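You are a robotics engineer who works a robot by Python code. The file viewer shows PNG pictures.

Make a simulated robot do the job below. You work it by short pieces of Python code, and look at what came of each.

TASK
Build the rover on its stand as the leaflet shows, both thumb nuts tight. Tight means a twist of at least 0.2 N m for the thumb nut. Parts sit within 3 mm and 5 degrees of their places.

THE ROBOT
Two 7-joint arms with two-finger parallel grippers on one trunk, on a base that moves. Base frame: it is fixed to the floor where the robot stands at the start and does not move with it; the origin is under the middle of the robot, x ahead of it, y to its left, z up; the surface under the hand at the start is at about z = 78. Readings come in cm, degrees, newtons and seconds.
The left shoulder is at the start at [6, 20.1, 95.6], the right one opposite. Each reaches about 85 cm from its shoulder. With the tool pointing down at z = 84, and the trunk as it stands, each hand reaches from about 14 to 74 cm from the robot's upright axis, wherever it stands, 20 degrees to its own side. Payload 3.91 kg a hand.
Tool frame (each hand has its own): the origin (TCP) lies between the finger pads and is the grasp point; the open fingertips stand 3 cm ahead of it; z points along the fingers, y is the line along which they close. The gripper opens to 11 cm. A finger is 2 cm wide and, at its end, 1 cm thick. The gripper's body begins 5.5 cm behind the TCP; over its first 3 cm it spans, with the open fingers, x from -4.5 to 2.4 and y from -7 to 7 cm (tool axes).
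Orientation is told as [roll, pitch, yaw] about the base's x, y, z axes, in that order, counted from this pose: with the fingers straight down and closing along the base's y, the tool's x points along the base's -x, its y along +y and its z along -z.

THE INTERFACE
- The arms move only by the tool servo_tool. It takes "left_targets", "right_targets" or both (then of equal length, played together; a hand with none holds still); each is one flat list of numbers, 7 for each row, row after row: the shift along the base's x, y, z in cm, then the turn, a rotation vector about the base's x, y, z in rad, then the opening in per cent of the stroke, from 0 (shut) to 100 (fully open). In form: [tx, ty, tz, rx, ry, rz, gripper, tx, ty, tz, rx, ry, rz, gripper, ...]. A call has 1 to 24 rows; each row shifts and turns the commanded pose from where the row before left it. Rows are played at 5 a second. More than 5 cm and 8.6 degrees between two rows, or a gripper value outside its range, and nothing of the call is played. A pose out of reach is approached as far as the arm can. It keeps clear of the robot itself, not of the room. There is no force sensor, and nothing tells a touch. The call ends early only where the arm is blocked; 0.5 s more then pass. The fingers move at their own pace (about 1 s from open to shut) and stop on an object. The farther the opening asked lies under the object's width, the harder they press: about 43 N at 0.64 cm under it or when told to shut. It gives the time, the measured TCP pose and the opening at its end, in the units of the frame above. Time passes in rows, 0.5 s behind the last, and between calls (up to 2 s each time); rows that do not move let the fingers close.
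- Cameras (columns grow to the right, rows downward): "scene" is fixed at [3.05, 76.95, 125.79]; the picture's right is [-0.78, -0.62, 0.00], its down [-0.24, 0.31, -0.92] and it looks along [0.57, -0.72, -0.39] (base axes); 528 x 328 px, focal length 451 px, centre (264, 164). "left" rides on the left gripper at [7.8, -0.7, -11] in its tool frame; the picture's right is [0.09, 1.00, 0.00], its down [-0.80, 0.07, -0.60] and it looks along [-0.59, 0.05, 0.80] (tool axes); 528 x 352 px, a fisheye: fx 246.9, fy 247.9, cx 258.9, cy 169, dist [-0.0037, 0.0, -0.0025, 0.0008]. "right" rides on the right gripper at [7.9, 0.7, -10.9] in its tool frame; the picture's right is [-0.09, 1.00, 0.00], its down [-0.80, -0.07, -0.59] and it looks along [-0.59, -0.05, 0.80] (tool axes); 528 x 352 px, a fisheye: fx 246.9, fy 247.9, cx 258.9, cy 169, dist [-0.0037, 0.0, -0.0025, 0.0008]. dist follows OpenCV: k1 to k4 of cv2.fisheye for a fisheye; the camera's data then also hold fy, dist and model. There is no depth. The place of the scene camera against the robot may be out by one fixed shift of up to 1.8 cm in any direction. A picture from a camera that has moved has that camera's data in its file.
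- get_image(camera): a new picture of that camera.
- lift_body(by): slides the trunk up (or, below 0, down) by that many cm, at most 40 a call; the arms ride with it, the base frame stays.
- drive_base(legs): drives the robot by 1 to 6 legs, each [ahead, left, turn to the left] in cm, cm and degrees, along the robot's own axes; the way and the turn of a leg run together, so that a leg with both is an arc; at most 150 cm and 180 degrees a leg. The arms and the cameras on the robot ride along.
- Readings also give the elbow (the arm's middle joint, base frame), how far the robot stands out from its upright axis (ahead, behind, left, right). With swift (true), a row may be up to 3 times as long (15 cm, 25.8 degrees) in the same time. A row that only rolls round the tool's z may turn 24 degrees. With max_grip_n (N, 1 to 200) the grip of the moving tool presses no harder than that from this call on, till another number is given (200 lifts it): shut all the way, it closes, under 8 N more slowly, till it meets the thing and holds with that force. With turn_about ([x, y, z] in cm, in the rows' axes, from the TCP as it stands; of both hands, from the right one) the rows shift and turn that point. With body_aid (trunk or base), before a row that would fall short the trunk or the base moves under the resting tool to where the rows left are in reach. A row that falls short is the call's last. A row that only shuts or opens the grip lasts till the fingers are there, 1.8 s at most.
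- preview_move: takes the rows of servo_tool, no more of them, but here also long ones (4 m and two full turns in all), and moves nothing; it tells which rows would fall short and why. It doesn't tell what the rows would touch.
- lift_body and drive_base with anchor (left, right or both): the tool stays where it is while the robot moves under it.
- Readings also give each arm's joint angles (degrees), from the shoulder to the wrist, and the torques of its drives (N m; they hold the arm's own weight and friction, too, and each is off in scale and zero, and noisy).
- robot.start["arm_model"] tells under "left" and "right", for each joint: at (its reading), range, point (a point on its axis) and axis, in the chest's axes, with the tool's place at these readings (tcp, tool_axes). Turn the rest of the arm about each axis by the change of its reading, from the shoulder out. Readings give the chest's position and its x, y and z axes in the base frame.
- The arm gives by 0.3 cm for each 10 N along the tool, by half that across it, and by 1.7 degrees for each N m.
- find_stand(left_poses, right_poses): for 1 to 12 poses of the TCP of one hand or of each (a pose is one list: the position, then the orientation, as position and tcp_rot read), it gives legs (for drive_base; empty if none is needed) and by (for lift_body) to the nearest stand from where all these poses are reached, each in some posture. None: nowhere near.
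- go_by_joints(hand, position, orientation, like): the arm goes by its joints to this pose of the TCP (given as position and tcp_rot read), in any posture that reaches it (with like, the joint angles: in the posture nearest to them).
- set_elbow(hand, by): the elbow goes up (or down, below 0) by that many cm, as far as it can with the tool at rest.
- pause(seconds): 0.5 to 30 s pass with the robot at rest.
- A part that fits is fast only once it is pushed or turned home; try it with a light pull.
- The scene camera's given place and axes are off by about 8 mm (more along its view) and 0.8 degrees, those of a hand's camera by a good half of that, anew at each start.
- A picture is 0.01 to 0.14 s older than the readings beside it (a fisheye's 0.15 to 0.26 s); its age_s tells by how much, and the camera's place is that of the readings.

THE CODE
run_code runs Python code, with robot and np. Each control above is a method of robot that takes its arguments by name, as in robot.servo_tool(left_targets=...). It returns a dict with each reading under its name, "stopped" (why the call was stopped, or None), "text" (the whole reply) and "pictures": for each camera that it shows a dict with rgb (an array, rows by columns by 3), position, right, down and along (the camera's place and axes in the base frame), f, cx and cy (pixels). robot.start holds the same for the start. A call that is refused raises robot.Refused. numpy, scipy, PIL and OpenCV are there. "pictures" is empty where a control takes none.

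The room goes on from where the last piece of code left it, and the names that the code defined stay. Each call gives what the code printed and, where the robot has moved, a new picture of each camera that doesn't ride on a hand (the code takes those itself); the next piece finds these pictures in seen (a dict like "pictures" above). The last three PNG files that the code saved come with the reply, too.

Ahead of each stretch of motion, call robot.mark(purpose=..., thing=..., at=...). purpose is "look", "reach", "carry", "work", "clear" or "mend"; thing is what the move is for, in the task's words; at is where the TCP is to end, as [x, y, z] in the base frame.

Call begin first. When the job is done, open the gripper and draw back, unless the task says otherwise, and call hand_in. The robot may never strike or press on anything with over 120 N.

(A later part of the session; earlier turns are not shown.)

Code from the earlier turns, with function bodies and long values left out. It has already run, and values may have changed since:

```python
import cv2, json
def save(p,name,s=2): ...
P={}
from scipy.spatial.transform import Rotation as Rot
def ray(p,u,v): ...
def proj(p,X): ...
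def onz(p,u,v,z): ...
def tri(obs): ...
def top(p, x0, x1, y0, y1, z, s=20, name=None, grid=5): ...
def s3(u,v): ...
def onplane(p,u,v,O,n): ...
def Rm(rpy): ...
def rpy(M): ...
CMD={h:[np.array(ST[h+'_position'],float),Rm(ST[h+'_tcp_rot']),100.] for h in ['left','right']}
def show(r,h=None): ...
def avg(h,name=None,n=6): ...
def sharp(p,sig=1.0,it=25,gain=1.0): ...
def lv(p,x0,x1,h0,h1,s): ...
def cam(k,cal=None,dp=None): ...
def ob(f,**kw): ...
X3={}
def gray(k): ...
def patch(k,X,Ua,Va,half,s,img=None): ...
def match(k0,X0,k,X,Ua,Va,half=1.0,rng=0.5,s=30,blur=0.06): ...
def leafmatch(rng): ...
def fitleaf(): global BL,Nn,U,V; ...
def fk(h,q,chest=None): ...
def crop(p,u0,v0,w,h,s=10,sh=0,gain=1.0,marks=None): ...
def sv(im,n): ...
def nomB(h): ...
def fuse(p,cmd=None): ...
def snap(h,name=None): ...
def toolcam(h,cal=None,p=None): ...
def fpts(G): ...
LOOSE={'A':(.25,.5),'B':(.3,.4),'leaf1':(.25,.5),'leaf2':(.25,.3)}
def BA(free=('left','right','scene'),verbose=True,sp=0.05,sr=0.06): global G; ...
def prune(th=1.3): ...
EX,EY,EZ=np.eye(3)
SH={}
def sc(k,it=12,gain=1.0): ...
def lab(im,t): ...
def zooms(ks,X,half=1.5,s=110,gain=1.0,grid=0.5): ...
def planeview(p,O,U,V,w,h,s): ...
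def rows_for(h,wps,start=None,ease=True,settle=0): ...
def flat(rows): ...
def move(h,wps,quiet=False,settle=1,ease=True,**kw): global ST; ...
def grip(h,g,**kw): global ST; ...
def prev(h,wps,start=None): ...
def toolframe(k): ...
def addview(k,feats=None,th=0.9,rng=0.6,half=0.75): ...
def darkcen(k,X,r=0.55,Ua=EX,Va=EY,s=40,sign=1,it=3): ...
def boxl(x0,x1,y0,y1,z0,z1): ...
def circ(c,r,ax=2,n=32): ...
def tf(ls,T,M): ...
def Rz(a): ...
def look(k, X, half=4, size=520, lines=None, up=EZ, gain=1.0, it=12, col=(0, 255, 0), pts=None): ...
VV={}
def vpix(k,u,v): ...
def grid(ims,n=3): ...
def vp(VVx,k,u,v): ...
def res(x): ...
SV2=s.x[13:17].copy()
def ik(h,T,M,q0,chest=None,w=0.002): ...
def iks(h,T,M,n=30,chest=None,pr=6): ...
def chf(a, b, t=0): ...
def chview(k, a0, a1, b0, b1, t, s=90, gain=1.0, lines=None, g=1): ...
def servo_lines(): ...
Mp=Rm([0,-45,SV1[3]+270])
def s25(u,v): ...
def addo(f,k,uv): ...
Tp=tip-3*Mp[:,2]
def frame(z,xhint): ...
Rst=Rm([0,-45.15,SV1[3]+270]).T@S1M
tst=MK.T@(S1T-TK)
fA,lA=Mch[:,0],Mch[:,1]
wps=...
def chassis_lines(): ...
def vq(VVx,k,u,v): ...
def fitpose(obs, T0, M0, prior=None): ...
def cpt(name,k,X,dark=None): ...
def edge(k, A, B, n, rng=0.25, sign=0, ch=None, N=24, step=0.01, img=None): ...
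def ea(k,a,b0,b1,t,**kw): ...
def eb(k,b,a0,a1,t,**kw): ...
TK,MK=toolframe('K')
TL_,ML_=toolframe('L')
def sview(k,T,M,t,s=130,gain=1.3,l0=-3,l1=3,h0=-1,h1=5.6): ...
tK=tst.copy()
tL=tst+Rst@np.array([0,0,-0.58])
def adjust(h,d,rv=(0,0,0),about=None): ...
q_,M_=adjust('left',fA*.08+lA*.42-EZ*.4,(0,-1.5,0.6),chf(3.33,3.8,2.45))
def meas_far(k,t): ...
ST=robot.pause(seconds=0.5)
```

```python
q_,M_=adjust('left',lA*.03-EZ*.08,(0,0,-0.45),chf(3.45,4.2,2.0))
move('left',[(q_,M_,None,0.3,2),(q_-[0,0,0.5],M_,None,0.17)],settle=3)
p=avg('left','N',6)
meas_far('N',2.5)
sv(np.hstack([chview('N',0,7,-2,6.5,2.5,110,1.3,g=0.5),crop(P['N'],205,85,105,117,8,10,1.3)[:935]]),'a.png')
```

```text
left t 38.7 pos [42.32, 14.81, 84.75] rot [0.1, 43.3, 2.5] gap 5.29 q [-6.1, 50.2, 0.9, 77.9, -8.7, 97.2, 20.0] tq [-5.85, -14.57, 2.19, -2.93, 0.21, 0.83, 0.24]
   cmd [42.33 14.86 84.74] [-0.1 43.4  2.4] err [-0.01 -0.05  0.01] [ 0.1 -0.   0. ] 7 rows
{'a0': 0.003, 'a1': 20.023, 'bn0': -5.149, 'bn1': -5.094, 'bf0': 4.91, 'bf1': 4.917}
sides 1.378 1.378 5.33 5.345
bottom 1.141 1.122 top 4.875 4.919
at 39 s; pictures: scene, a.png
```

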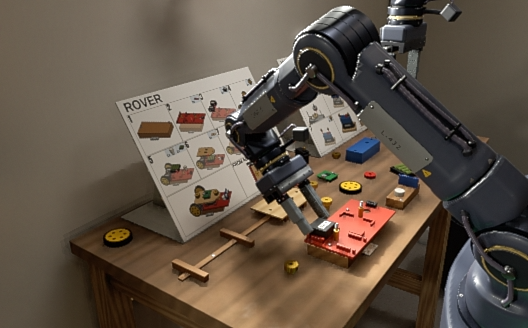

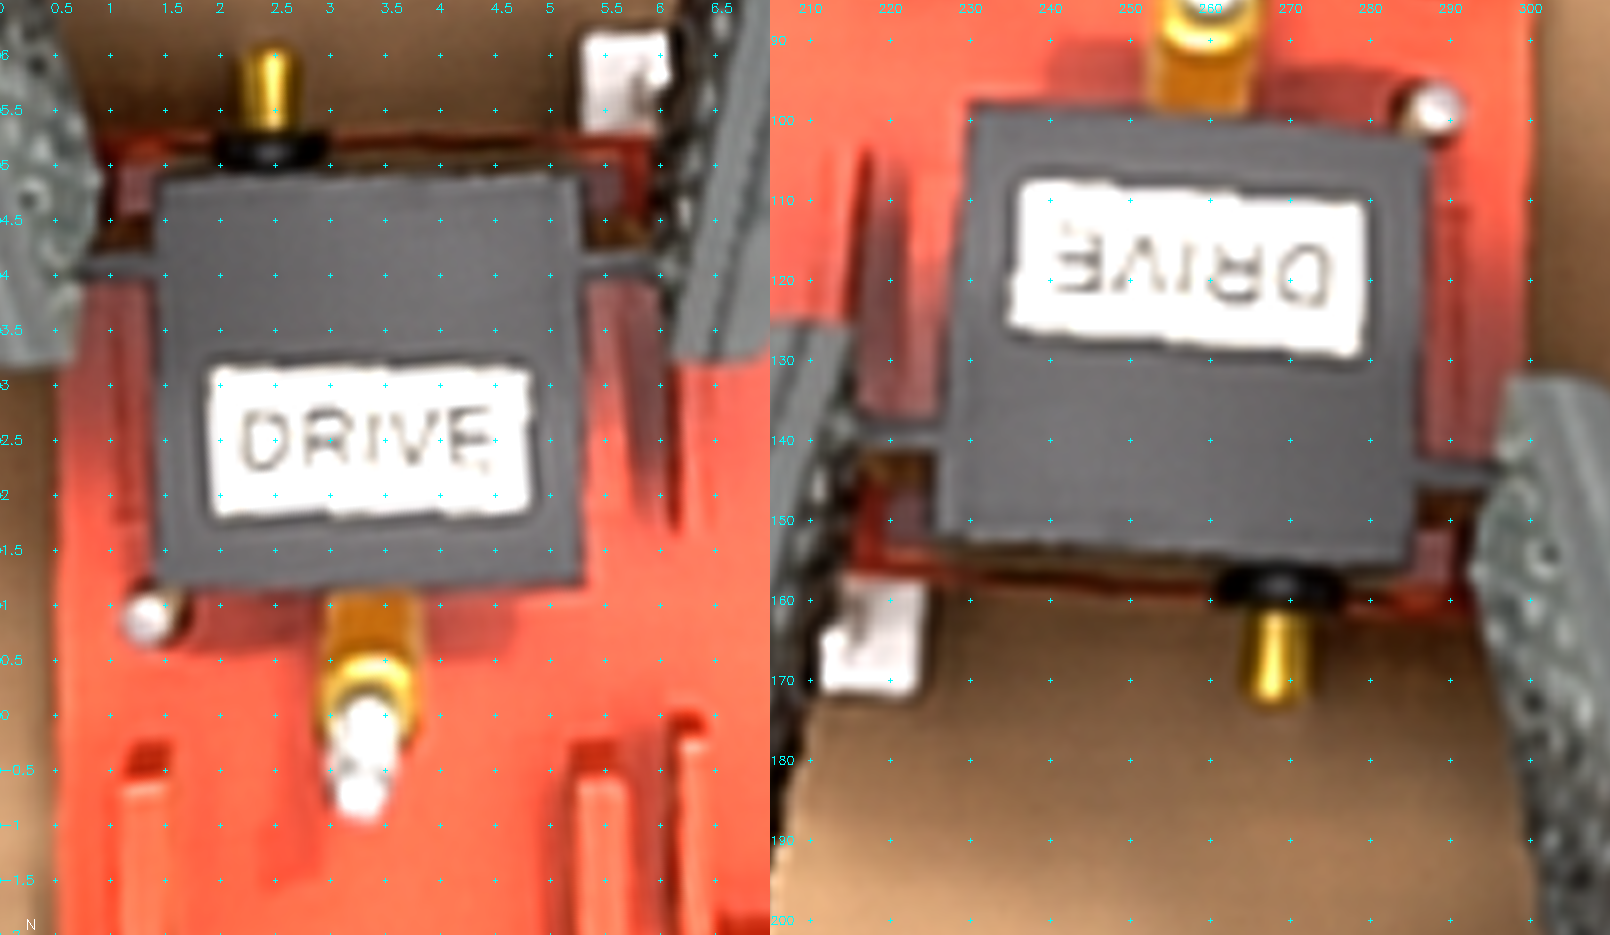

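```python
move('left',[(CMD['left'][0]-[0,0,0.8],None,None,0.2)],settle=3)
p=avg('left','O',6)
meas_far('O',2.0);avg('scene','sO',4)
sv(np.hstack([chview('O',0,7,-2,6.5,2.0,110,1.3,g=0.5),crop(P['O'],205,85,105,117,8,10,1.3)[:935]]),'a.png')
sv(look('sO',chf(3.3,3,1),5,700,gain=1.4),'b.png')
```

```text
left t 40.2 pos [42.39, 14.94, 84.39] rot [-0.2, 43.7, 2.4] gap 5.29 q [-5.9, 51.0, 0.9, 77.4, -8.7, 97.4, 19.7] tq [-4.21, -8.12, 0.98, -1.84, -0.52, -1.6, 0.25]
   cmd [42.33 14.86 83.94] [-0.1 43.4  2.4] err [0.06 0.08 0.45] [-0.1  0.3  0.1] 7 rows
{'a0': -0.041, 'a1': 20.1, 'bn0': -5.14, 'bn1': -5.068, 'bf0': 5.048, 'bf1': 5.067}
sides 1.287 1.327 5.318 5.345
bottom 1.183 1.167 top 4.99 5.029
at 40 s; pictures: scene, a.png, b.png
```

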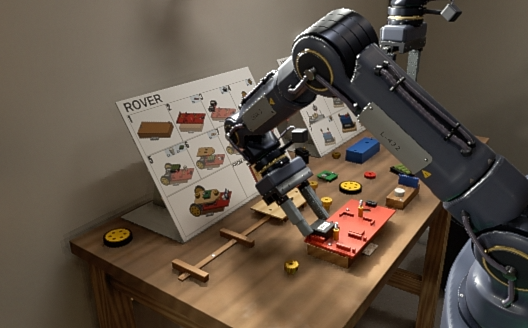

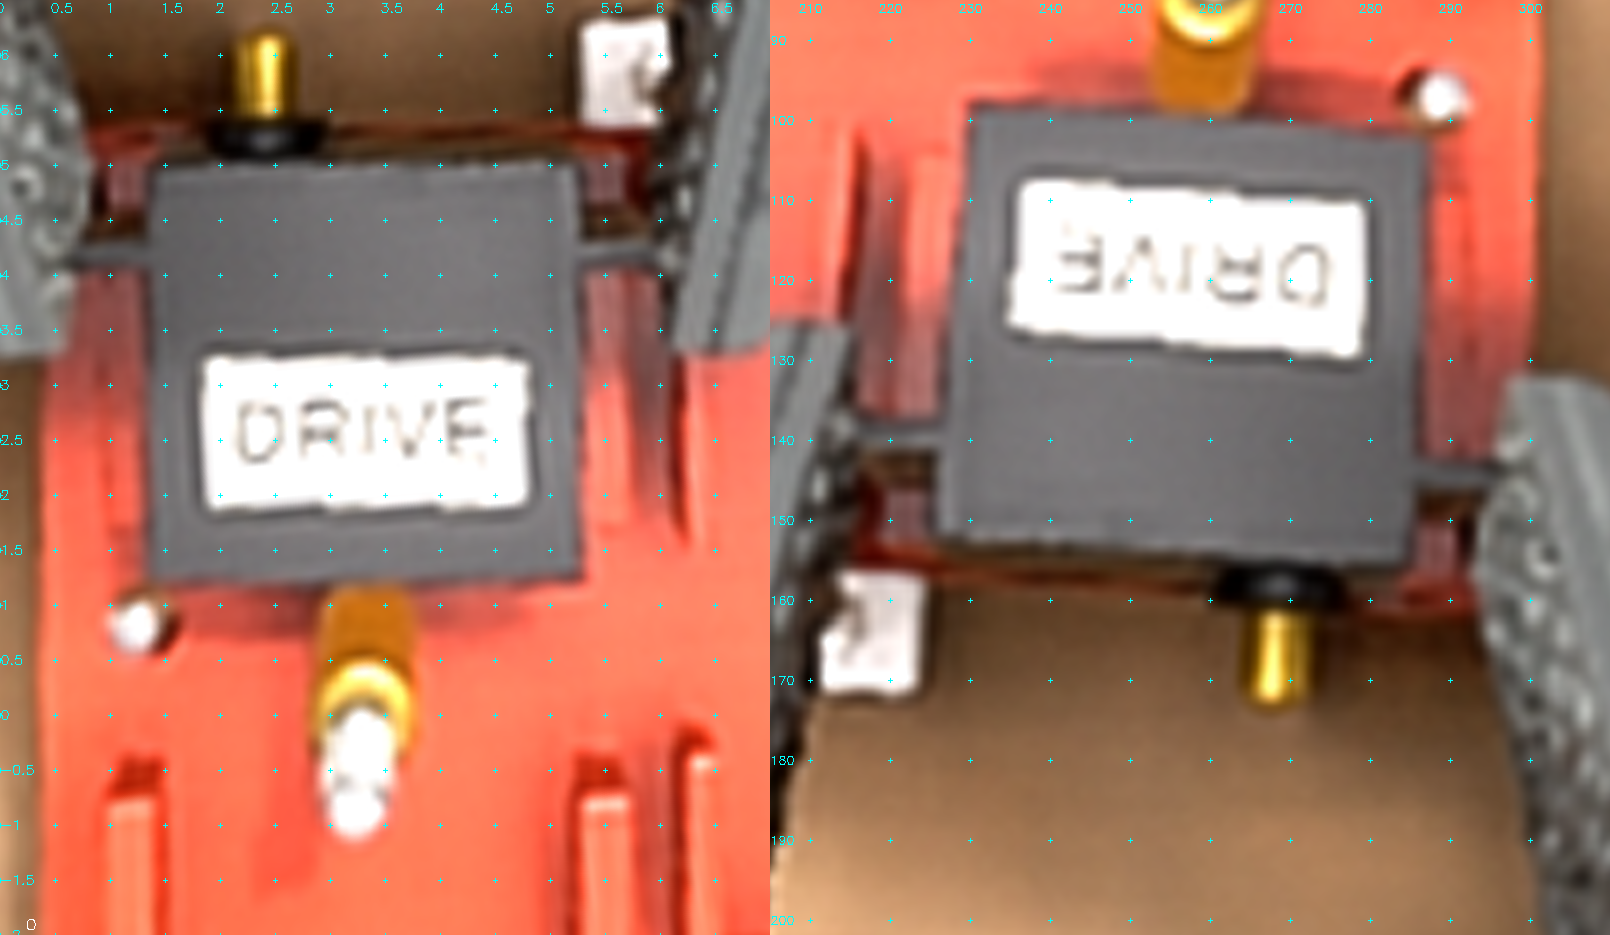

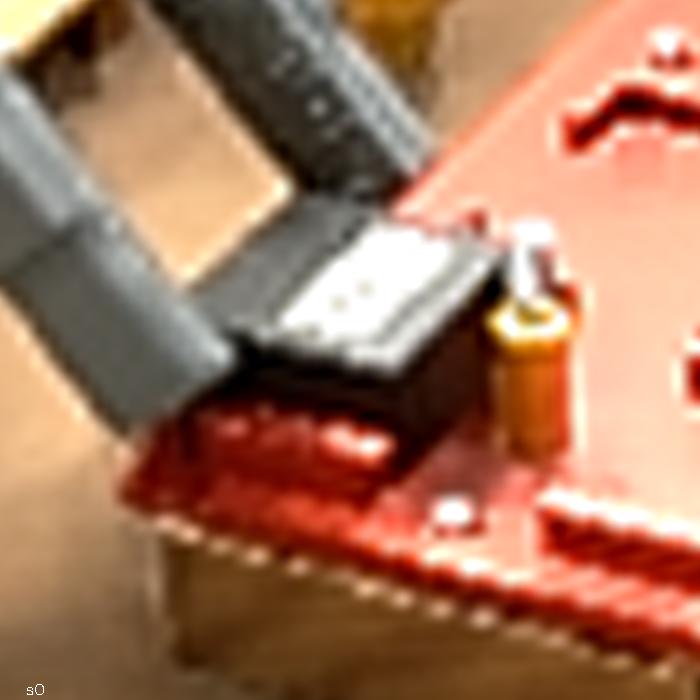

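```python
robot.mark(purpose='work',thing='drive servo',at=[42.35,14.9,84.35])
move('left',[(CMD['left'][0]-[0,0,0.3],None,None,0.15)],settle=3)
p=avg('left','O2',6)
for X in [chf(16.9,0),chf(0.95,0),chf(5.7,-1.3,.85),chf(13,-3.3,.4),chf(3.3,2.6,2)]:
    uv,s_=match('O',X,'O2',X,EX,EY,0.8,0.6);print(np.round(uv-proj(cam('O'),X),2),round(s_,2))
meas_far('O2',2.0)
```

```text
left t 41.3 pos [42.41, 14.94, 84.38] rot [-0.2, 43.9, 2.2] gap 5.29 q [-5.8, 51.2, 0.9, 77.0, -8.6, 97.8, 19.5] tq [-3.5, -5.56, 0.3, -1.43, -0.81, -2.98, 0.15]
   cmd [42.33 14.86 83.64] [-0.1 43.4  2.4] err [0.08 0.08 0.74] [-0.1  0.5 -0.1] 5 rows
[-0.12 -0.04] 0.99
[ 0.2  -0.09] 0.99
[ 0.09 -0.17] 0.99
[-0.22 -0.16] 1.0
[0.18 0.04] 0.99
{'a0': -0.041, 'a1': 20.114, 'bn0': -5.179, 'bn1': -5.131, 'bf0': 4.996, 'bf1': 5.009}
sides 1.312 1.343 5.333 5.357
bottom 1.162 1.144 top 4.966 4.998
at 41 s; pictures: scene
```

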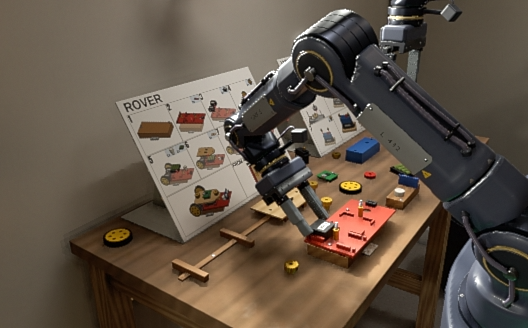

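```python
def servo_lines():
    return boxl(-2,2,-1,1,0,3.8)+boxl(-2.7,2.7,-1,1,2.88,3.12)+circ([1.03,0,4.9],0.28)+circ([1.03,0,4.1],0.55)
def move2(wl,wr,settle=1,**kw):
    global ST
    rl,el=rows_for('left',wl,None,True,0);rr,er=rows_for('right',wr,None,True,0);n=max(len(rl),len(rr))+settle
    rl+=[[0]*6+[el[2]]]*(n-len(rl));rr+=[[0]*6+[er[2]]]*(n-len(rr))
    for i in range(0,n,24):
        r=robot.servo_tool(left_targets=flat(rl[i:i+24]),right_targets=flat(rr[i:i+24]),**kw);ST=r
        if r['stopped']:
            print(r['text'])
            for h,e in [('left',el),('right',er)]: CMD[h]=[np.array(r[h+'_position'],float),Rm(r[h+'_tcp_rot']),e[2]]
            return r
    CMD['left'],CMD['right']=el,er;show(r)
    for h in CMD: print('   ',h,'err',np.round(r[h+'_position']-CMD[h][0],2),np.round(np.degrees(Rot.from_matrix(Rm(r[h+'_tcp_rot'])@CMD[h][1].T).as_rotvec()),1))
    return r
S2T=np.array([SV2[0],SV2[1],78.0]);S2M=Rz(SV2[3])
sv(grid([look(k,S2T+[0,0,2.2],4,lines=tf(servo_lines(),S2T,S2M),gain=2) for k in ['scene1','left0','leaf2']]),'a.png')
Mr=Rm([0,-15,SV2[3]-180]);Tr=S2T+S2M@np.array([-0.2,0,1.7])-3*Mr[:,2]
# handover pose of the servo
HM=np.stack([[-1,0,0],[0,-.70711,-.70711],[0,-.70711,.70711]],1);HT=np.array([47,-1,92.])
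Mrh=HM@S2M.T@Mr;Trh=HT+HM@S2M.T@(Tr-S2T)
Mlh=frame(HM[:,1],HM[:,2]);Tlh=HT+HM@np.array([0,-0.1,1.6])-3*Mlh[:,2]
print(Tr,Trh,rpy(Mrh),Tlh,rpy(Mlh))
Mn=Rm([0,0,2.3]);Tn=chf(3.3,-(1.17+1.6),1.1+3)
prev('right',[(Tr-7*Mr[:,2],Mr),(Tr,Mr),(Tr+[-4,1,8],Mr),(Trh,Mrh)])
prev('left',[(CMD['left'][0]+[2,0,5],None),(Tlh-7*Mlh[:,2],Mlh),(Tlh,Mlh),(Tn+[3,0,8],Mn),(Tn,Mn)])
```

```text
[ 65.97605094 -18.41786608  82.59777748] [46.42354286 -4.25113443 95.25113443] [ 45.99308077 -10.54527048 -10.72860288] [4.70000000e+01 6.06553436e-02 9.53234073e+01] [-6.36110936e-15  4.50000000e+01  9.00000000e+01]
every row is in reach
every row is in reach
at 41 s; pictures: scene, a.png
```

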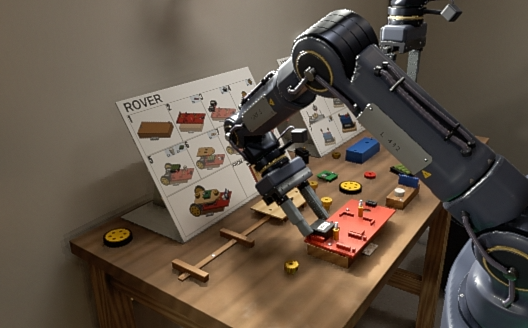

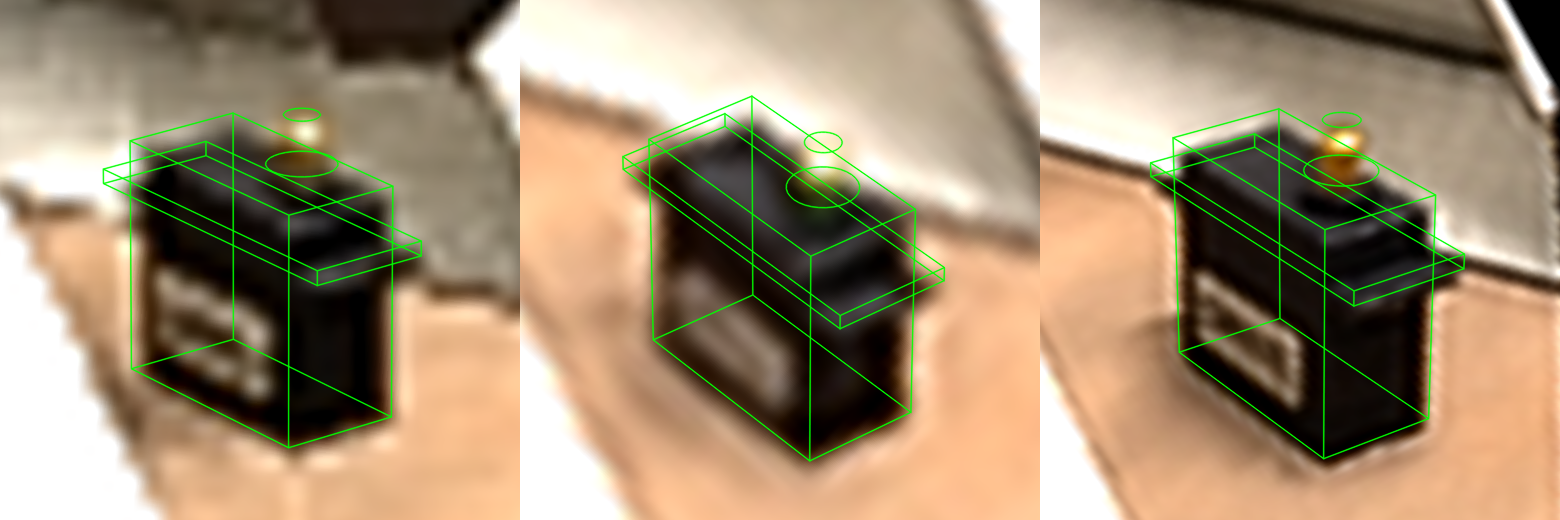

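```python
robot.mark(purpose='clear',thing='drive servo',at=[45,14.9,88])
move('left',[([42.35,14.87,84.28],None,35,1.0)],settle=0,ease=False,quiet=True)
grip('left',60)
pl=CMD['left'][0].copy()
move('left',[(pl+[2.2,0,3.2],None,60,1.6)],settle=2,quiet=True)
avg('left','Q',6);avg('scene','sQ',4)
robot.mark(purpose='reach',thing='second drive servo',at=Tr.tolist())
preR=Tr-6*Mr[:,2]+[0,0.2,0]
move2([([46,12,94],Rm([0,45,35]),52,3),(Tlh-8*Mlh[:,2],Mlh,52,3)],[([57,-16,96],[0,-10,-12],45),(preR,Mr,45,3)],settle=3)
avg('right','R1',6)
save(sc('R1'),'a.png',2.5)
sv(np.hstack([look('R1',S2T+[0,0,2.2],4,700,lines=tf(servo_lines(),S2T,S2M),gain=1.6),look('Q',chf(3.3,3,1),5,700,up=EX,gain=1.2)]),'b.png')
```

```text
left t 42.6 pos [42.25, 14.82, 84.42] rot [-0.3, 43.5, 2.1] gap 6.61 q [-5.9, 50.7, 0.9, 77.9, -8.7, 96.9, 19.6] tq [-5.65, -14.76, 2.31, -3.63, 0.12, 0.41, 0.24]
left t 48.7 pos [46.95, 5.74, 100.93] rot [0.0, 45.0, 89.7] gap 5.68 q [-14.9, 22.3, -7.1, 91.3, 30.2, 65.9, 85.7] tq [-4.13, -9.18, 2.28, -5.48, 0.62, -0.19, 0.23]
right t 48.7 pos [64.42, -17.7, 88.37] rot [0.1, -15.0, -18.5] gap 4.89 q [-11.9, 47.6, -6.0, 65.4, -25.7, 58.0, 36.2] tq [-8.41, -20.49, 2.5, -4.09, -0.27, -0.18, -0.05]
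    left err [-0.05  0.02 -0.05] [ 0.   0.  -0.3]
    right err [-0.09  0.02 -0.02] [ 0.1 -0.   0.2]
at 49 s; pictures: scene, a.png, b.png
```

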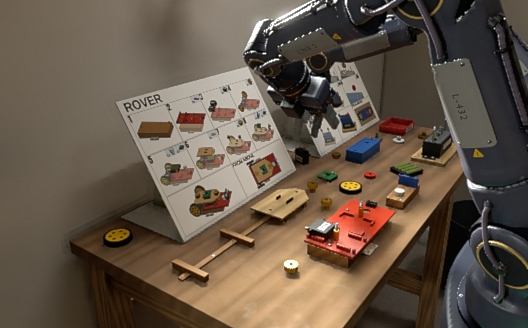

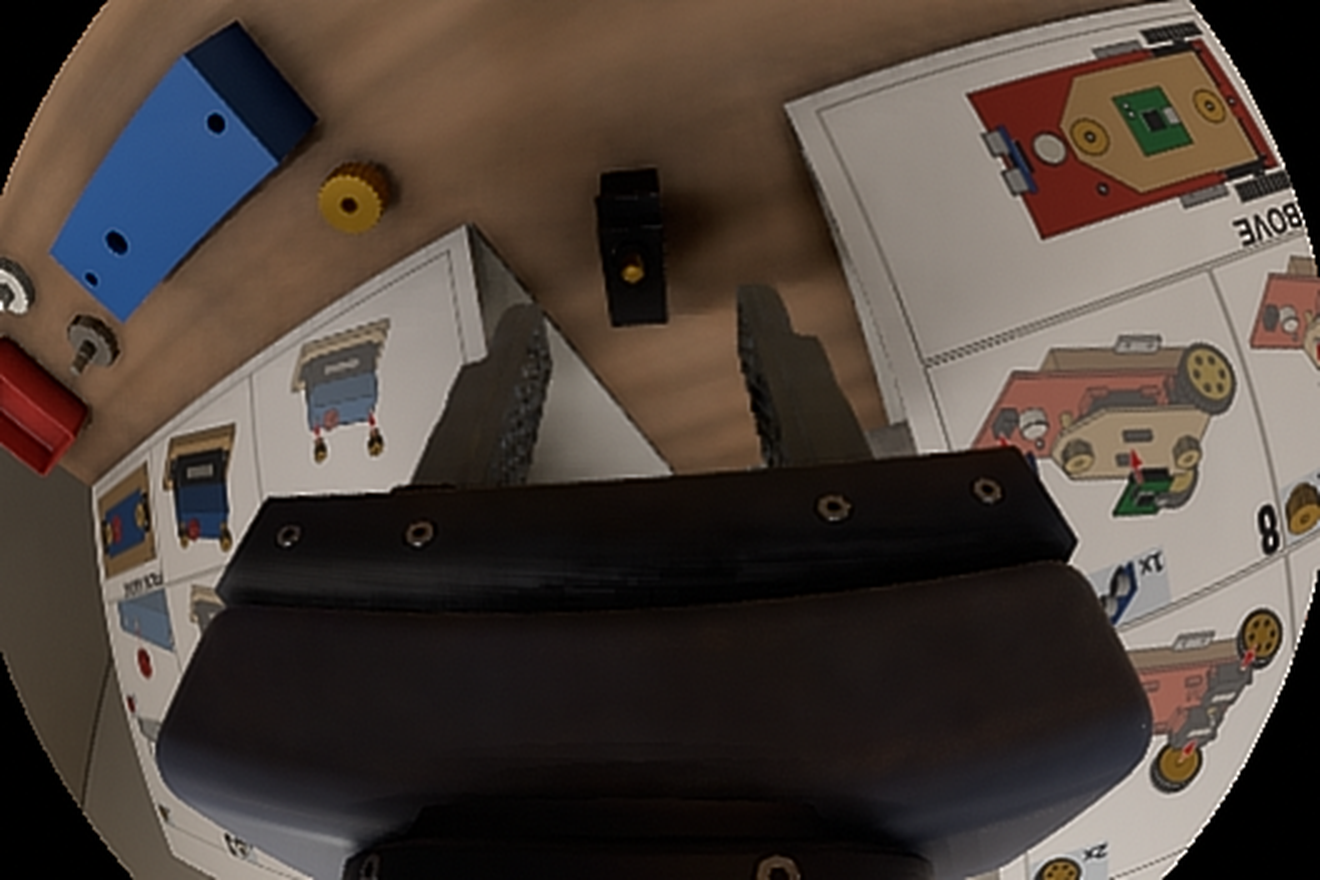

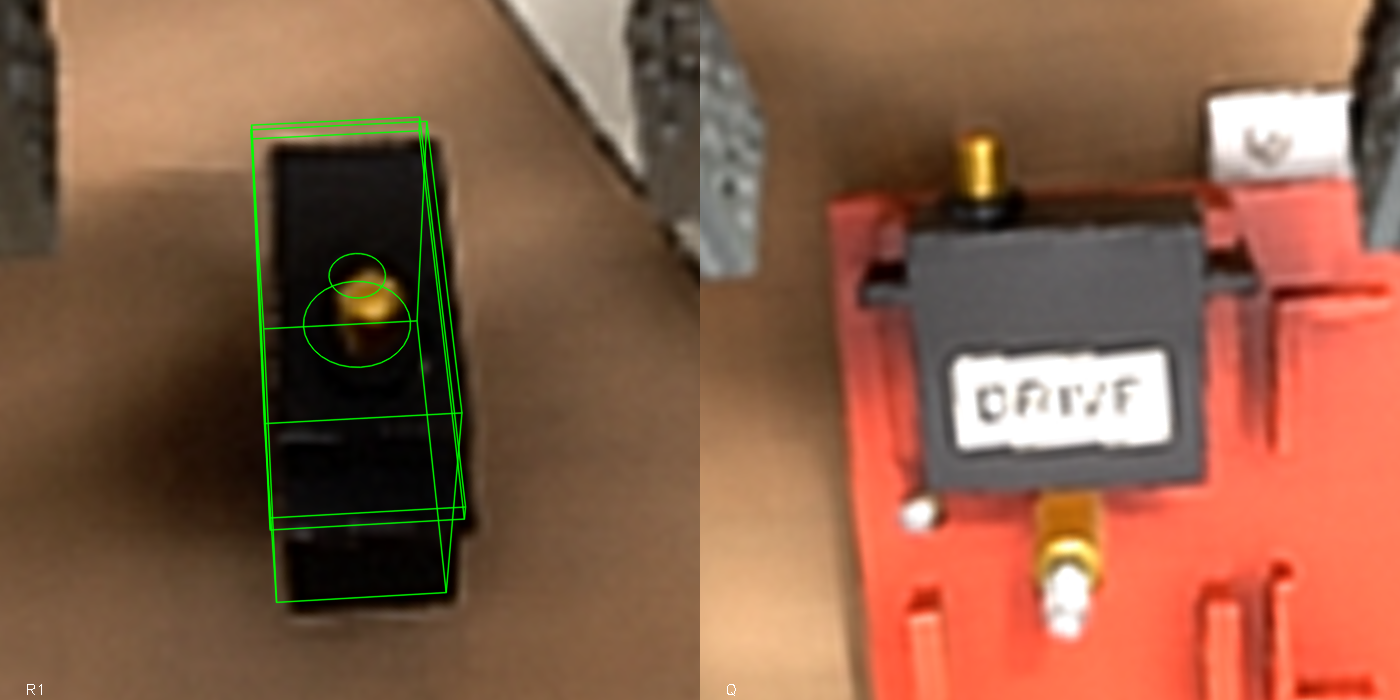

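```python
LOOSE.update({'L':(.08,.12),'Q':(.08,.12)})
addview('R1',rng=0.9)
addo('lbr','R1',s25(785,105));addo('lbr','leaf2',s3(217,107));addo('lbr','left0',s3(238,449));addo('lbr','scene1',s3(887,511))
addo('n4','R1',s25(348,205));addo('n4','right0',s3(556,554));addo('n4','scene1',s3(1009,459))
BA(verbose=False);prune();BA();print(X3['n4'])
SH.clear()
ims=[look(k,S2T+[0,0,2.2],3.6,520,lines=tf(servo_lines(),S2T,S2M),gain=2) for k in ['R1','leaf2','scene1']]
sv(np.hstack(ims),'a.png');VS=dict(VV)
```

```text
R1 added 10 []
left [ 0.178 -0.193 -0.638 -0.125  0.116  0.221] +- [0.02 0.05 0.05 0.08 0.06 0.05]
right [ 0.133  0.674 -0.071  0.143  0.224  0.13 ] +- [0.03 0.05 0.05 0.1  0.09 0.06]
scene [ 0.06   0.398 -1.979  0.399 -0.449  0.735] +- [0.18 0.18 0.14 0.1  0.1  0.11]
G [ 0.97  3.    2.24  4.63  2.55 -6.28  5.55] [np.float64(0.27), np.float64(0.61)]
left0 44 rms 0.24 max 1.13 [ 0.02 -0.02 -0.   -0.02  0.01  0.03]
A 37 rms 0.16 max 0.51 [-0.05 -0.05 -0.05  0.42  0.08 -0.68]
right0 11 rms 0.26 max 0.67 [-0.02 -0.02 -0.02 -0.06  0.    0.02]
scene1 48 rms 0.16 max 0.62 [0. 0. 0. 0. 0. 0.]
B2 14 rms 0.13 max 0.37 [ 0.    0.03  0.01 -0.    0.03 -0.  ]
leaf2 39 rms 0.12 max 0.44 [-0.09  0.15 -0.1  -0.1  -0.01 -0.09]
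C 6 rms 0.10 max 0.18 [-0.03 -0.04  0.02 -0.    0.01 -0.03]
E 8 rms 0.09 max 0.16 [ 0.07 -0.05 -0.03 -0.04  0.   -0.04]
F 7 rms 0.13 max 0.29 [-0.02 -0.03  0.04  0.02 -0.02  0.02]
G 7 rms 0.11 max 0.30 [-0.05  0.05  0.01  0.03 -0.    0.04]
H 7 rms 0.11 max 0.29 [-0.07  0.06  0.    0.03  0.01  0.03]
I 11 rms 0.27 max 0.99 [ 0.   -0.05  0.04 -0.03 -0.01 -0.02]
D 3 rms 0.16 max 0.31 [ 0.04 -0.02 -0.01 -0.    0.   -0.04]
J 6 rms 0.14 max 0.26 [ 0.02  0.05 -0.03  0.01 -0.02 -0.01]
R1 12 rms 0.08 max 0.22 [ 0.04  0.05 -0.02  0.03 -0.02 -0.01]
leaf1 22 rms 0.08 max 0.34 [ 0.03  0.   -0.09 -0.    0.34 -0.05]
[ 60.2833107  -26.76184008  79.50672586]
at 49 s; pictures: a.png
```

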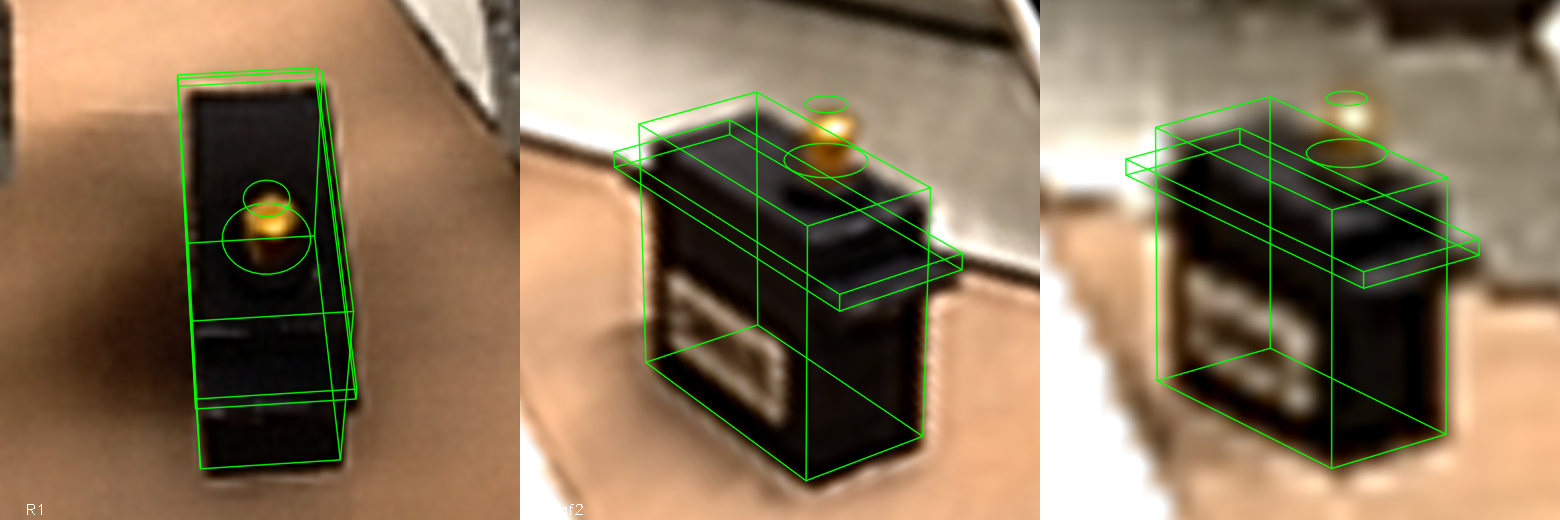

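```python
S2T=np.array([66.48,-18.68,77.88])
Tr=S2T+S2M@np.array([-0.2,0,1.7])-3*Mr[:,2]
move('right',[(Tr,Mr,40,1.8)],settle=0)
grip('right',0)
avg('right','R2',4)
Mrh=HM@S2M.T@Mr;Trh=HT+HM@S2M.T@(Tr-S2T)
if 1.6<ST['right_finger_gap']<2.3:
    robot.mark(purpose='carry',thing='second drive servo',at=Trh.tolist())
    move('right',[(Tr+[-1,0.2,3.5],Mr,None,1.6),([58,-15,92],Rm([15,-14,-16]),None,3.2),(Trh,Mrh,None,3,7)],settle=3)
    avg('right','R3',4);avg('left','S',6)
    sv(np.hstack([crop(P['R2'],190,70,140,110,5,8,2),crop(P['R3'],190,70,140,110,5,8,1.5)]),'a.png')
    save(sc('S'),'b.png',2.5)
    sv(look('S',HT+HM@[0,0,2],4.5,800,lines=tf(servo_lines(),HT,HM),up=HM[:,2],gain=1.5),'c.png')
```

```text
right t 50.2 pos [65.82, -18.5, 82.45] rot [0.0, -14.9, -18.5] gap 4.41 q [-9.1, 53.9, -6.7, 64.3, -25.8, 52.1, 35.9] tq [-8.04, -21.39, 2.79, -4.42, -0.18, -0.17, -0.09]
   cmd [ 65.93 -18.49  82.48] [  0.  -15.  -18.7] err [-0.11 -0.01 -0.03] [0.  0.1 0.2] 6 rows
right t 51.2 pos [65.72, -18.51, 82.48] rot [0.0, -14.8, -18.6] gap 1.92 q [-9.2, 53.8, -6.7, 64.4, -25.8, 52.2, 35.9] tq [-8.45, -21.31, 2.59, -4.22, -0.21, -0.1, -0.07]
right t 54.7 pos [46.31, -4.42, 95.38] rot [45.5, -10.5, -10.6] gap 1.92 q [12.7, 21.1, 28.5, 109.6, 18.7, 32.4, 1.5] tq [-4.99, -13.06, 5.32, -4.03, 0.2, -0.09, -0.04]
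   cmd [46.42 -4.25 95.25] [ 46.  -10.5 -10.7] err [-0.11 -0.17  0.13] [-0.5  0.1  0. ] 17 rows
at 55 s; pictures: scene, a.png, b.png, c.png
```

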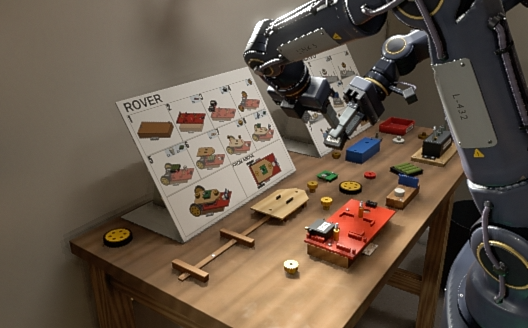

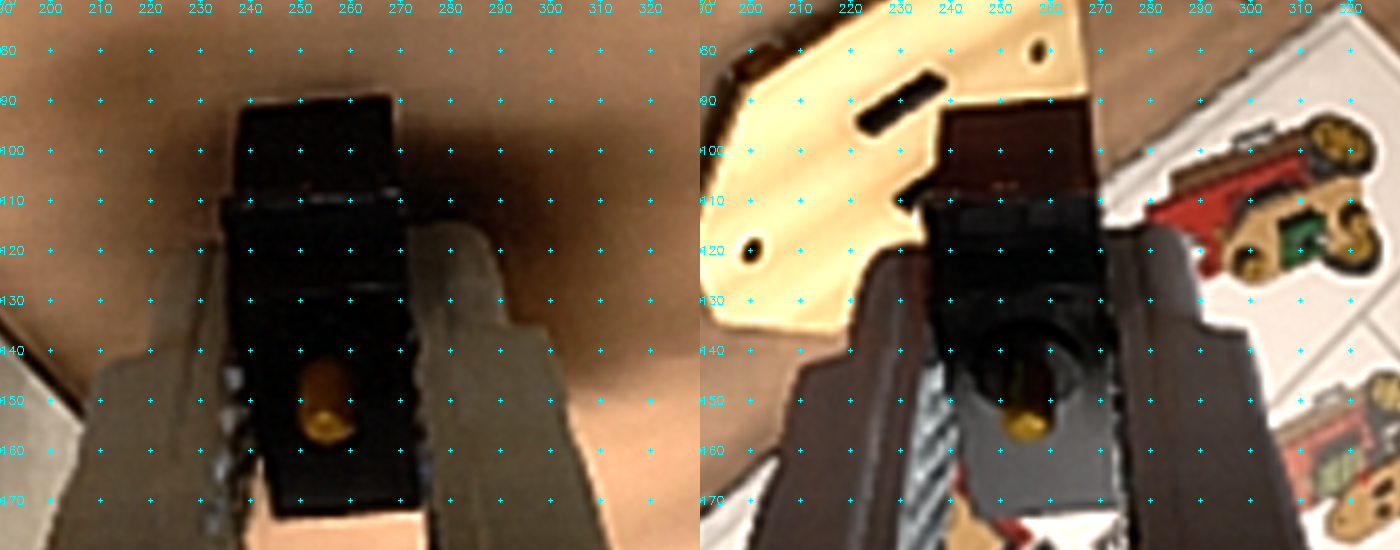

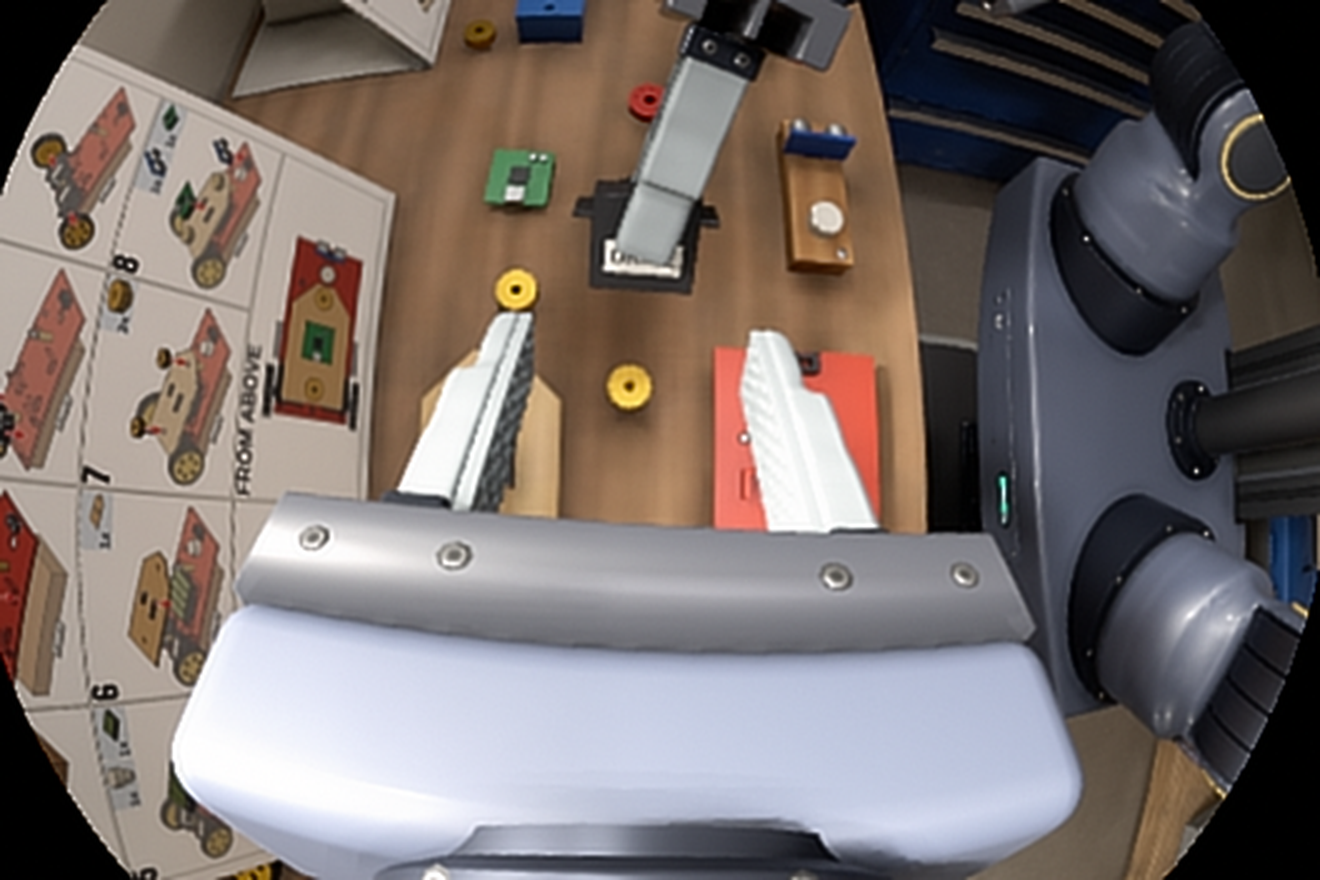

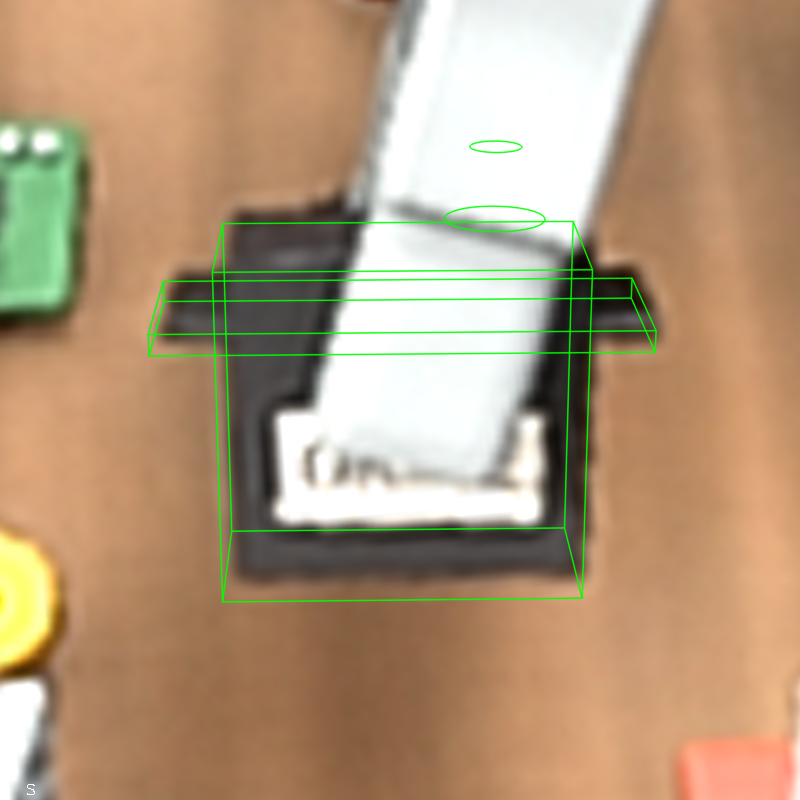

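```python
HT2=HT+HM@np.array([0.1,0,0.22]);Tlh=HT2+HM@np.array([0,-0.1,1.55])-3*Mlh[:,2]
robot.mark(purpose='reach',thing='second drive servo',at=Tlh.tolist())
move('left',[(Tlh-2*Mlh[:,2],Mlh,52,2.5),(Tlh,Mlh,52,1.0)],settle=3)
avg('left','T',6);avg('right','R4',4)
def finger_lines(g):
    ls=[]
    for s_ in (1,-1): ls+=boxl(-.97,.97,s_*g/2,s_*(g/2+1),1,3)
    return ls
TT,MT=toolframe('T')
sv(np.hstack([look('T',HT2+HM@[0,0,2],4.5,780,lines=tf(servo_lines(),HT2,HM),up=HM[:,2],gain=1.5),look('R4',HT2+HM@[0,0,2],4.5,780,lines=tf(servo_lines(),HT2,HM)+tf(finger_lines(5.7),TT,MT),up=-HM[:,1],gain=1.5)]),'c.png')
```

```text
left t 56.8 pos [46.92, -0.17, 95.46] rot [0.0, 44.9, 89.8] gap 5.68 q [-17.6, 29.3, -4.6, 95.8, 33.5, 53.7, 83.6] tq [-4.47, -10.78, 2.5, -4.91, 0.52, -0.16, 0.22]
   cmd [ 4.690e+01 -6.000e-02  9.544e+01] [-0. 45. 90.] err [ 0.02 -0.11  0.02] [ 0.1 -0.  -0.2] 10 rows
at 57 s; pictures: scene, c.png
```

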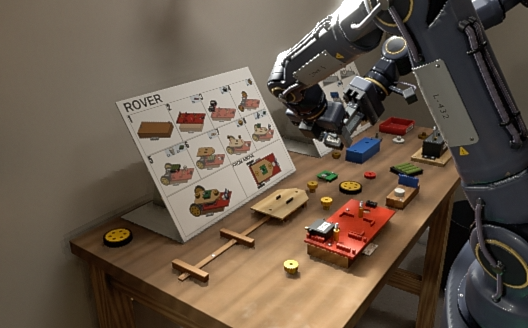

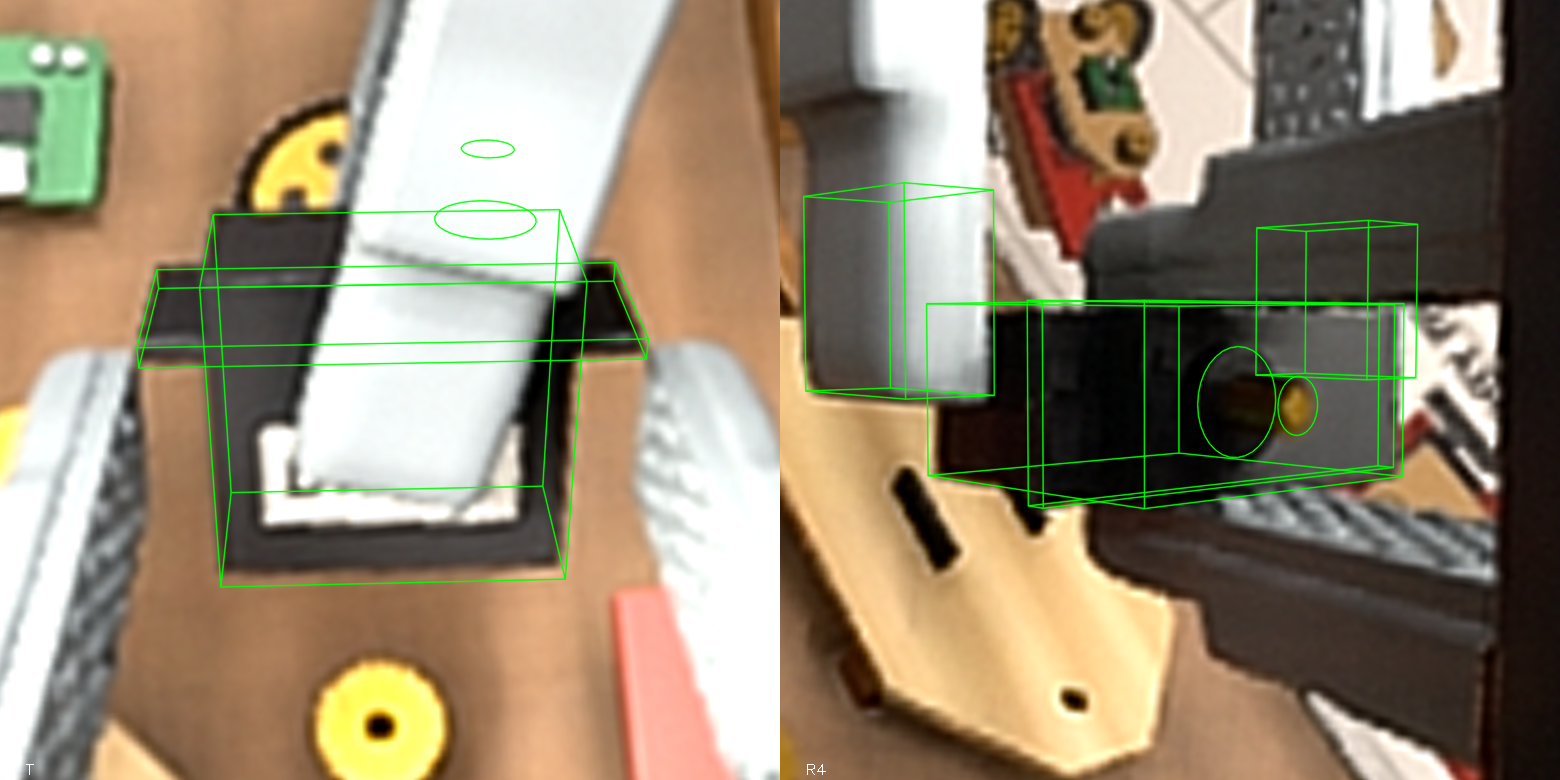

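```python
# replay of the earlier carry of servo 1, to see whether it could have touched the stud
rows,_=rows_for('left',wps,[Tp-[0,0,.05],Mp,35],True,0);p_,M_=Tp-[0,0,.05],Mp;dm=[]
stud=[chf(3.3,0,t) for t in np.linspace(0,3.6,13)]
for r_ in rows:
    for f in range(4):
        p_=p_+np.array(r_[:3])/4;M_=Rot.from_rotvec(np.array(r_[3:6])/4).as_matrix()@M_
        loc=np.array([(M_@Rst).T@(s_-p_-M_@tst) for s_ in stud])
        dm.append(min(np.linalg.norm(np.maximum(np.abs(loc-[0,0,1.9])-[2,1,1.9],0),axis=1).min(),np.linalg.norm(np.maximum(np.abs(loc-[0,0,3])-[2.7,1,.12],0),axis=1).min()))
print(np.round(dm[::4],1))
move('left',[(Tlh-0.13*Mlh[:,2],Mlh,52,1.0)],settle=0,ease=False,quiet=True)
grip('left',15)
print(ST['left_finger_gap'])
if 3.7<ST['left_finger_gap']<4.2:
    robot.mark(purpose='clear',thing='second drive servo',at=(Trh-7*Mrh[:,2]).tolist())
    grip('right',38)
    move('right',[(Trh-7*Mrh[:,2],Mrh,38,2.2)],settle=2)
    avg('left','U',6);avg('right','R5',4)
    sv(np.hstack([look('U',HT2+HM@[0,0,2],4.5,780,lines=tf(servo_lines(),HT2,HM),up=HM[:,2],gain=1.5),look('R5',HT2+HM@[0,0,2],4.5,780,lines=tf(servo_lines(),HT2,HM),up=-HM[:,1],gain=1.5)]),'c.png')
```

```text
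[7.5 7.4 7.3 7.3 6.9 6.4 6.  5.7 5.6 5.3 4.9 4.5 3.9 3.3 2.8 2.4 2.  1.5
 1.2 1.2 1.3 1.4 1.4 1.3 1.3 1.3 1.3]
left t 58.2 pos [46.86, 0.08, 95.38] rot [-0.1, 44.8, 89.7] gap 3.88 q [-17.7, 29.2, -4.6, 95.8, 33.3, 53.8, 83.7] tq [-5.26, -10.34, 2.52, -4.32, 0.61, 0.04, 0.33]
3.88
right t 59.0 pos [46.28, -4.39, 95.26] rot [45.8, -10.5, -10.7] gap 4.2 q [12.9, 21.2, 28.6, 109.5, 18.8, 32.3, 1.2] tq [-4.29, -12.08, 5.69, -3.47, 0.29, -0.08, -0.07]
right t 60.7 pos [44.41, -9.01, 100.09] rot [45.8, -10.5, -10.7] gap 4.2 q [19.3, 10.9, 29.2, 108.5, 22.9, 44.8, -2.2] tq [-3.5, -11.42, 4.59, -4.14, 0.39, -0.03, -0.03]
   cmd [ 44.61  -9.03 100.03] [ 46.  -10.5 -10.7] err [-0.2   0.02  0.06] [-0.2  0.1 -0. ] 8 rows
at 61 s; pictures: scene, c.png
```

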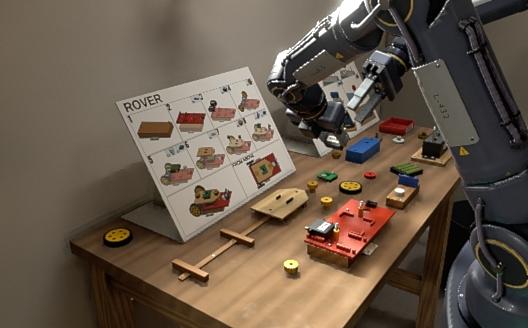

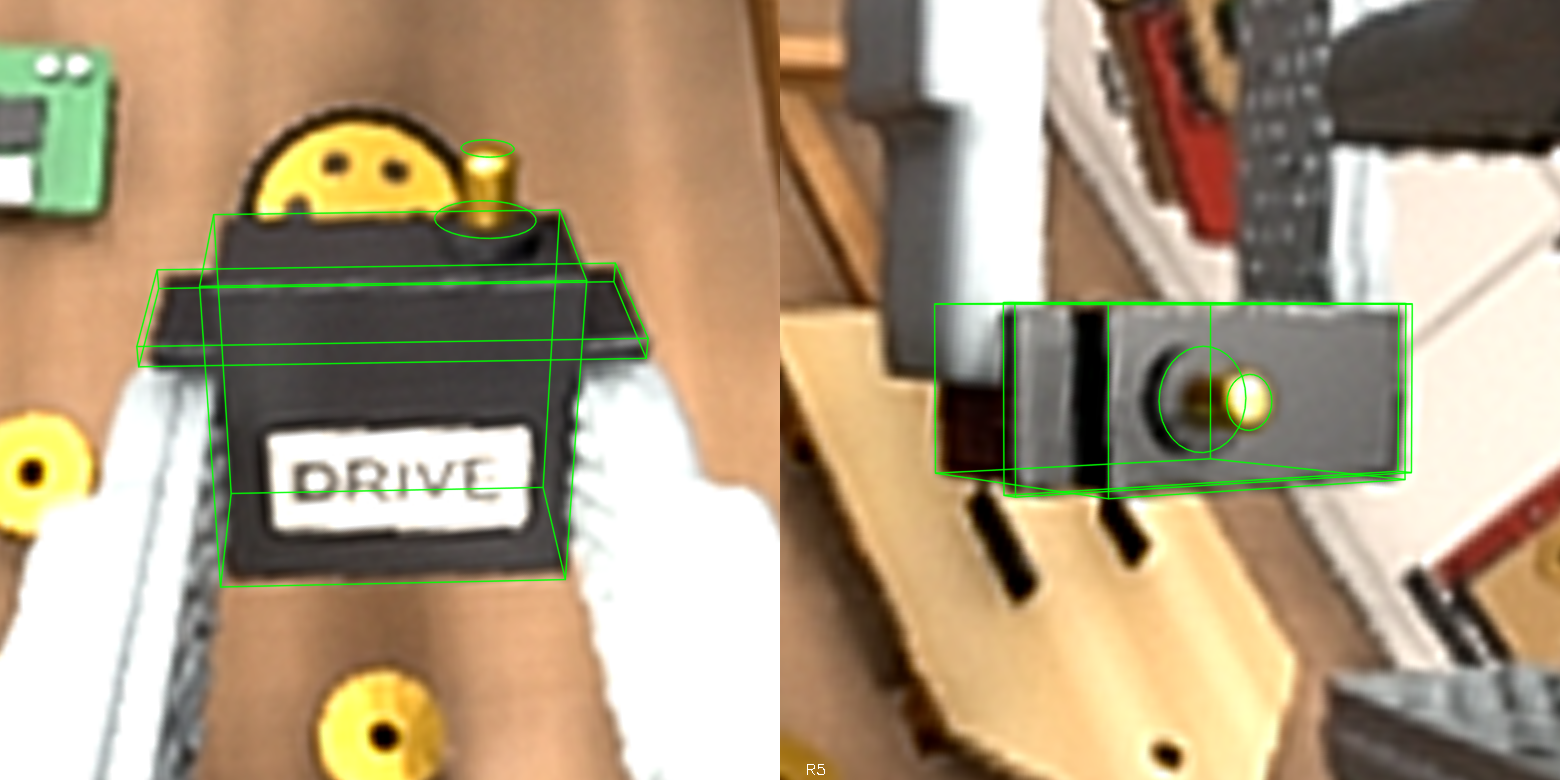

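```python
Rst2=Mlh.T@HM;tst2=np.array([-1.55,0,3.12])
Mnear=np.stack([-fA,-EZ,-lA],1);Onear=chf(3.36,-1.15,1.0)
Mn=Mnear@Rst2.T;Tn=Onear-Mn@tst2;print(Tn,rpy(Mn))
robot.mark(purpose='carry',thing='second drive servo',at=Tn.tolist())
move('left',[(Tn+[0,0,5.5],Mn,None,3,8),(Tn+[0,0,1.3],Mn,None,1.6)],settle=3)
avg('left','V',6)
TV,MV=toolframe('V')
sv(look('V',chf(3.25,-2.8,1.5),4.5,900,lines=tf(servo_lines(),TV+MV@tst2,MV@Rst2),up=EZ,gain=1.2),'b.png')
sv(np.hstack([chview('V',-0.5,7.5,-6.5,5.5,3.3,95,1.3,g=0.5),chview('V',-0.5,7.5,-6.5,5.5,.88,95,1.3,g=0.5)]),'a.png')
```

```text
[33.65756847 14.47494767 84.8200142 ] [0.   0.   2.27]
left t 65.0 pos [33.73, 14.29, 86.01] rot [-0.1, 0.0, 2.3] gap 3.87 q [-22.3, 15.8, -4.2, 124.8, -24.1, 48.5, 38.0] tq [-2.89, -5.84, 1.64, -3.74, -0.12, -0.21, 0.23]
   cmd [33.66 14.47 86.12] [0.  0.  2.3] err [ 0.07 -0.18 -0.11] [-0.1 -0.   0. ] 21 rows
at 65 s; pictures: scene, b.png, a.png
```

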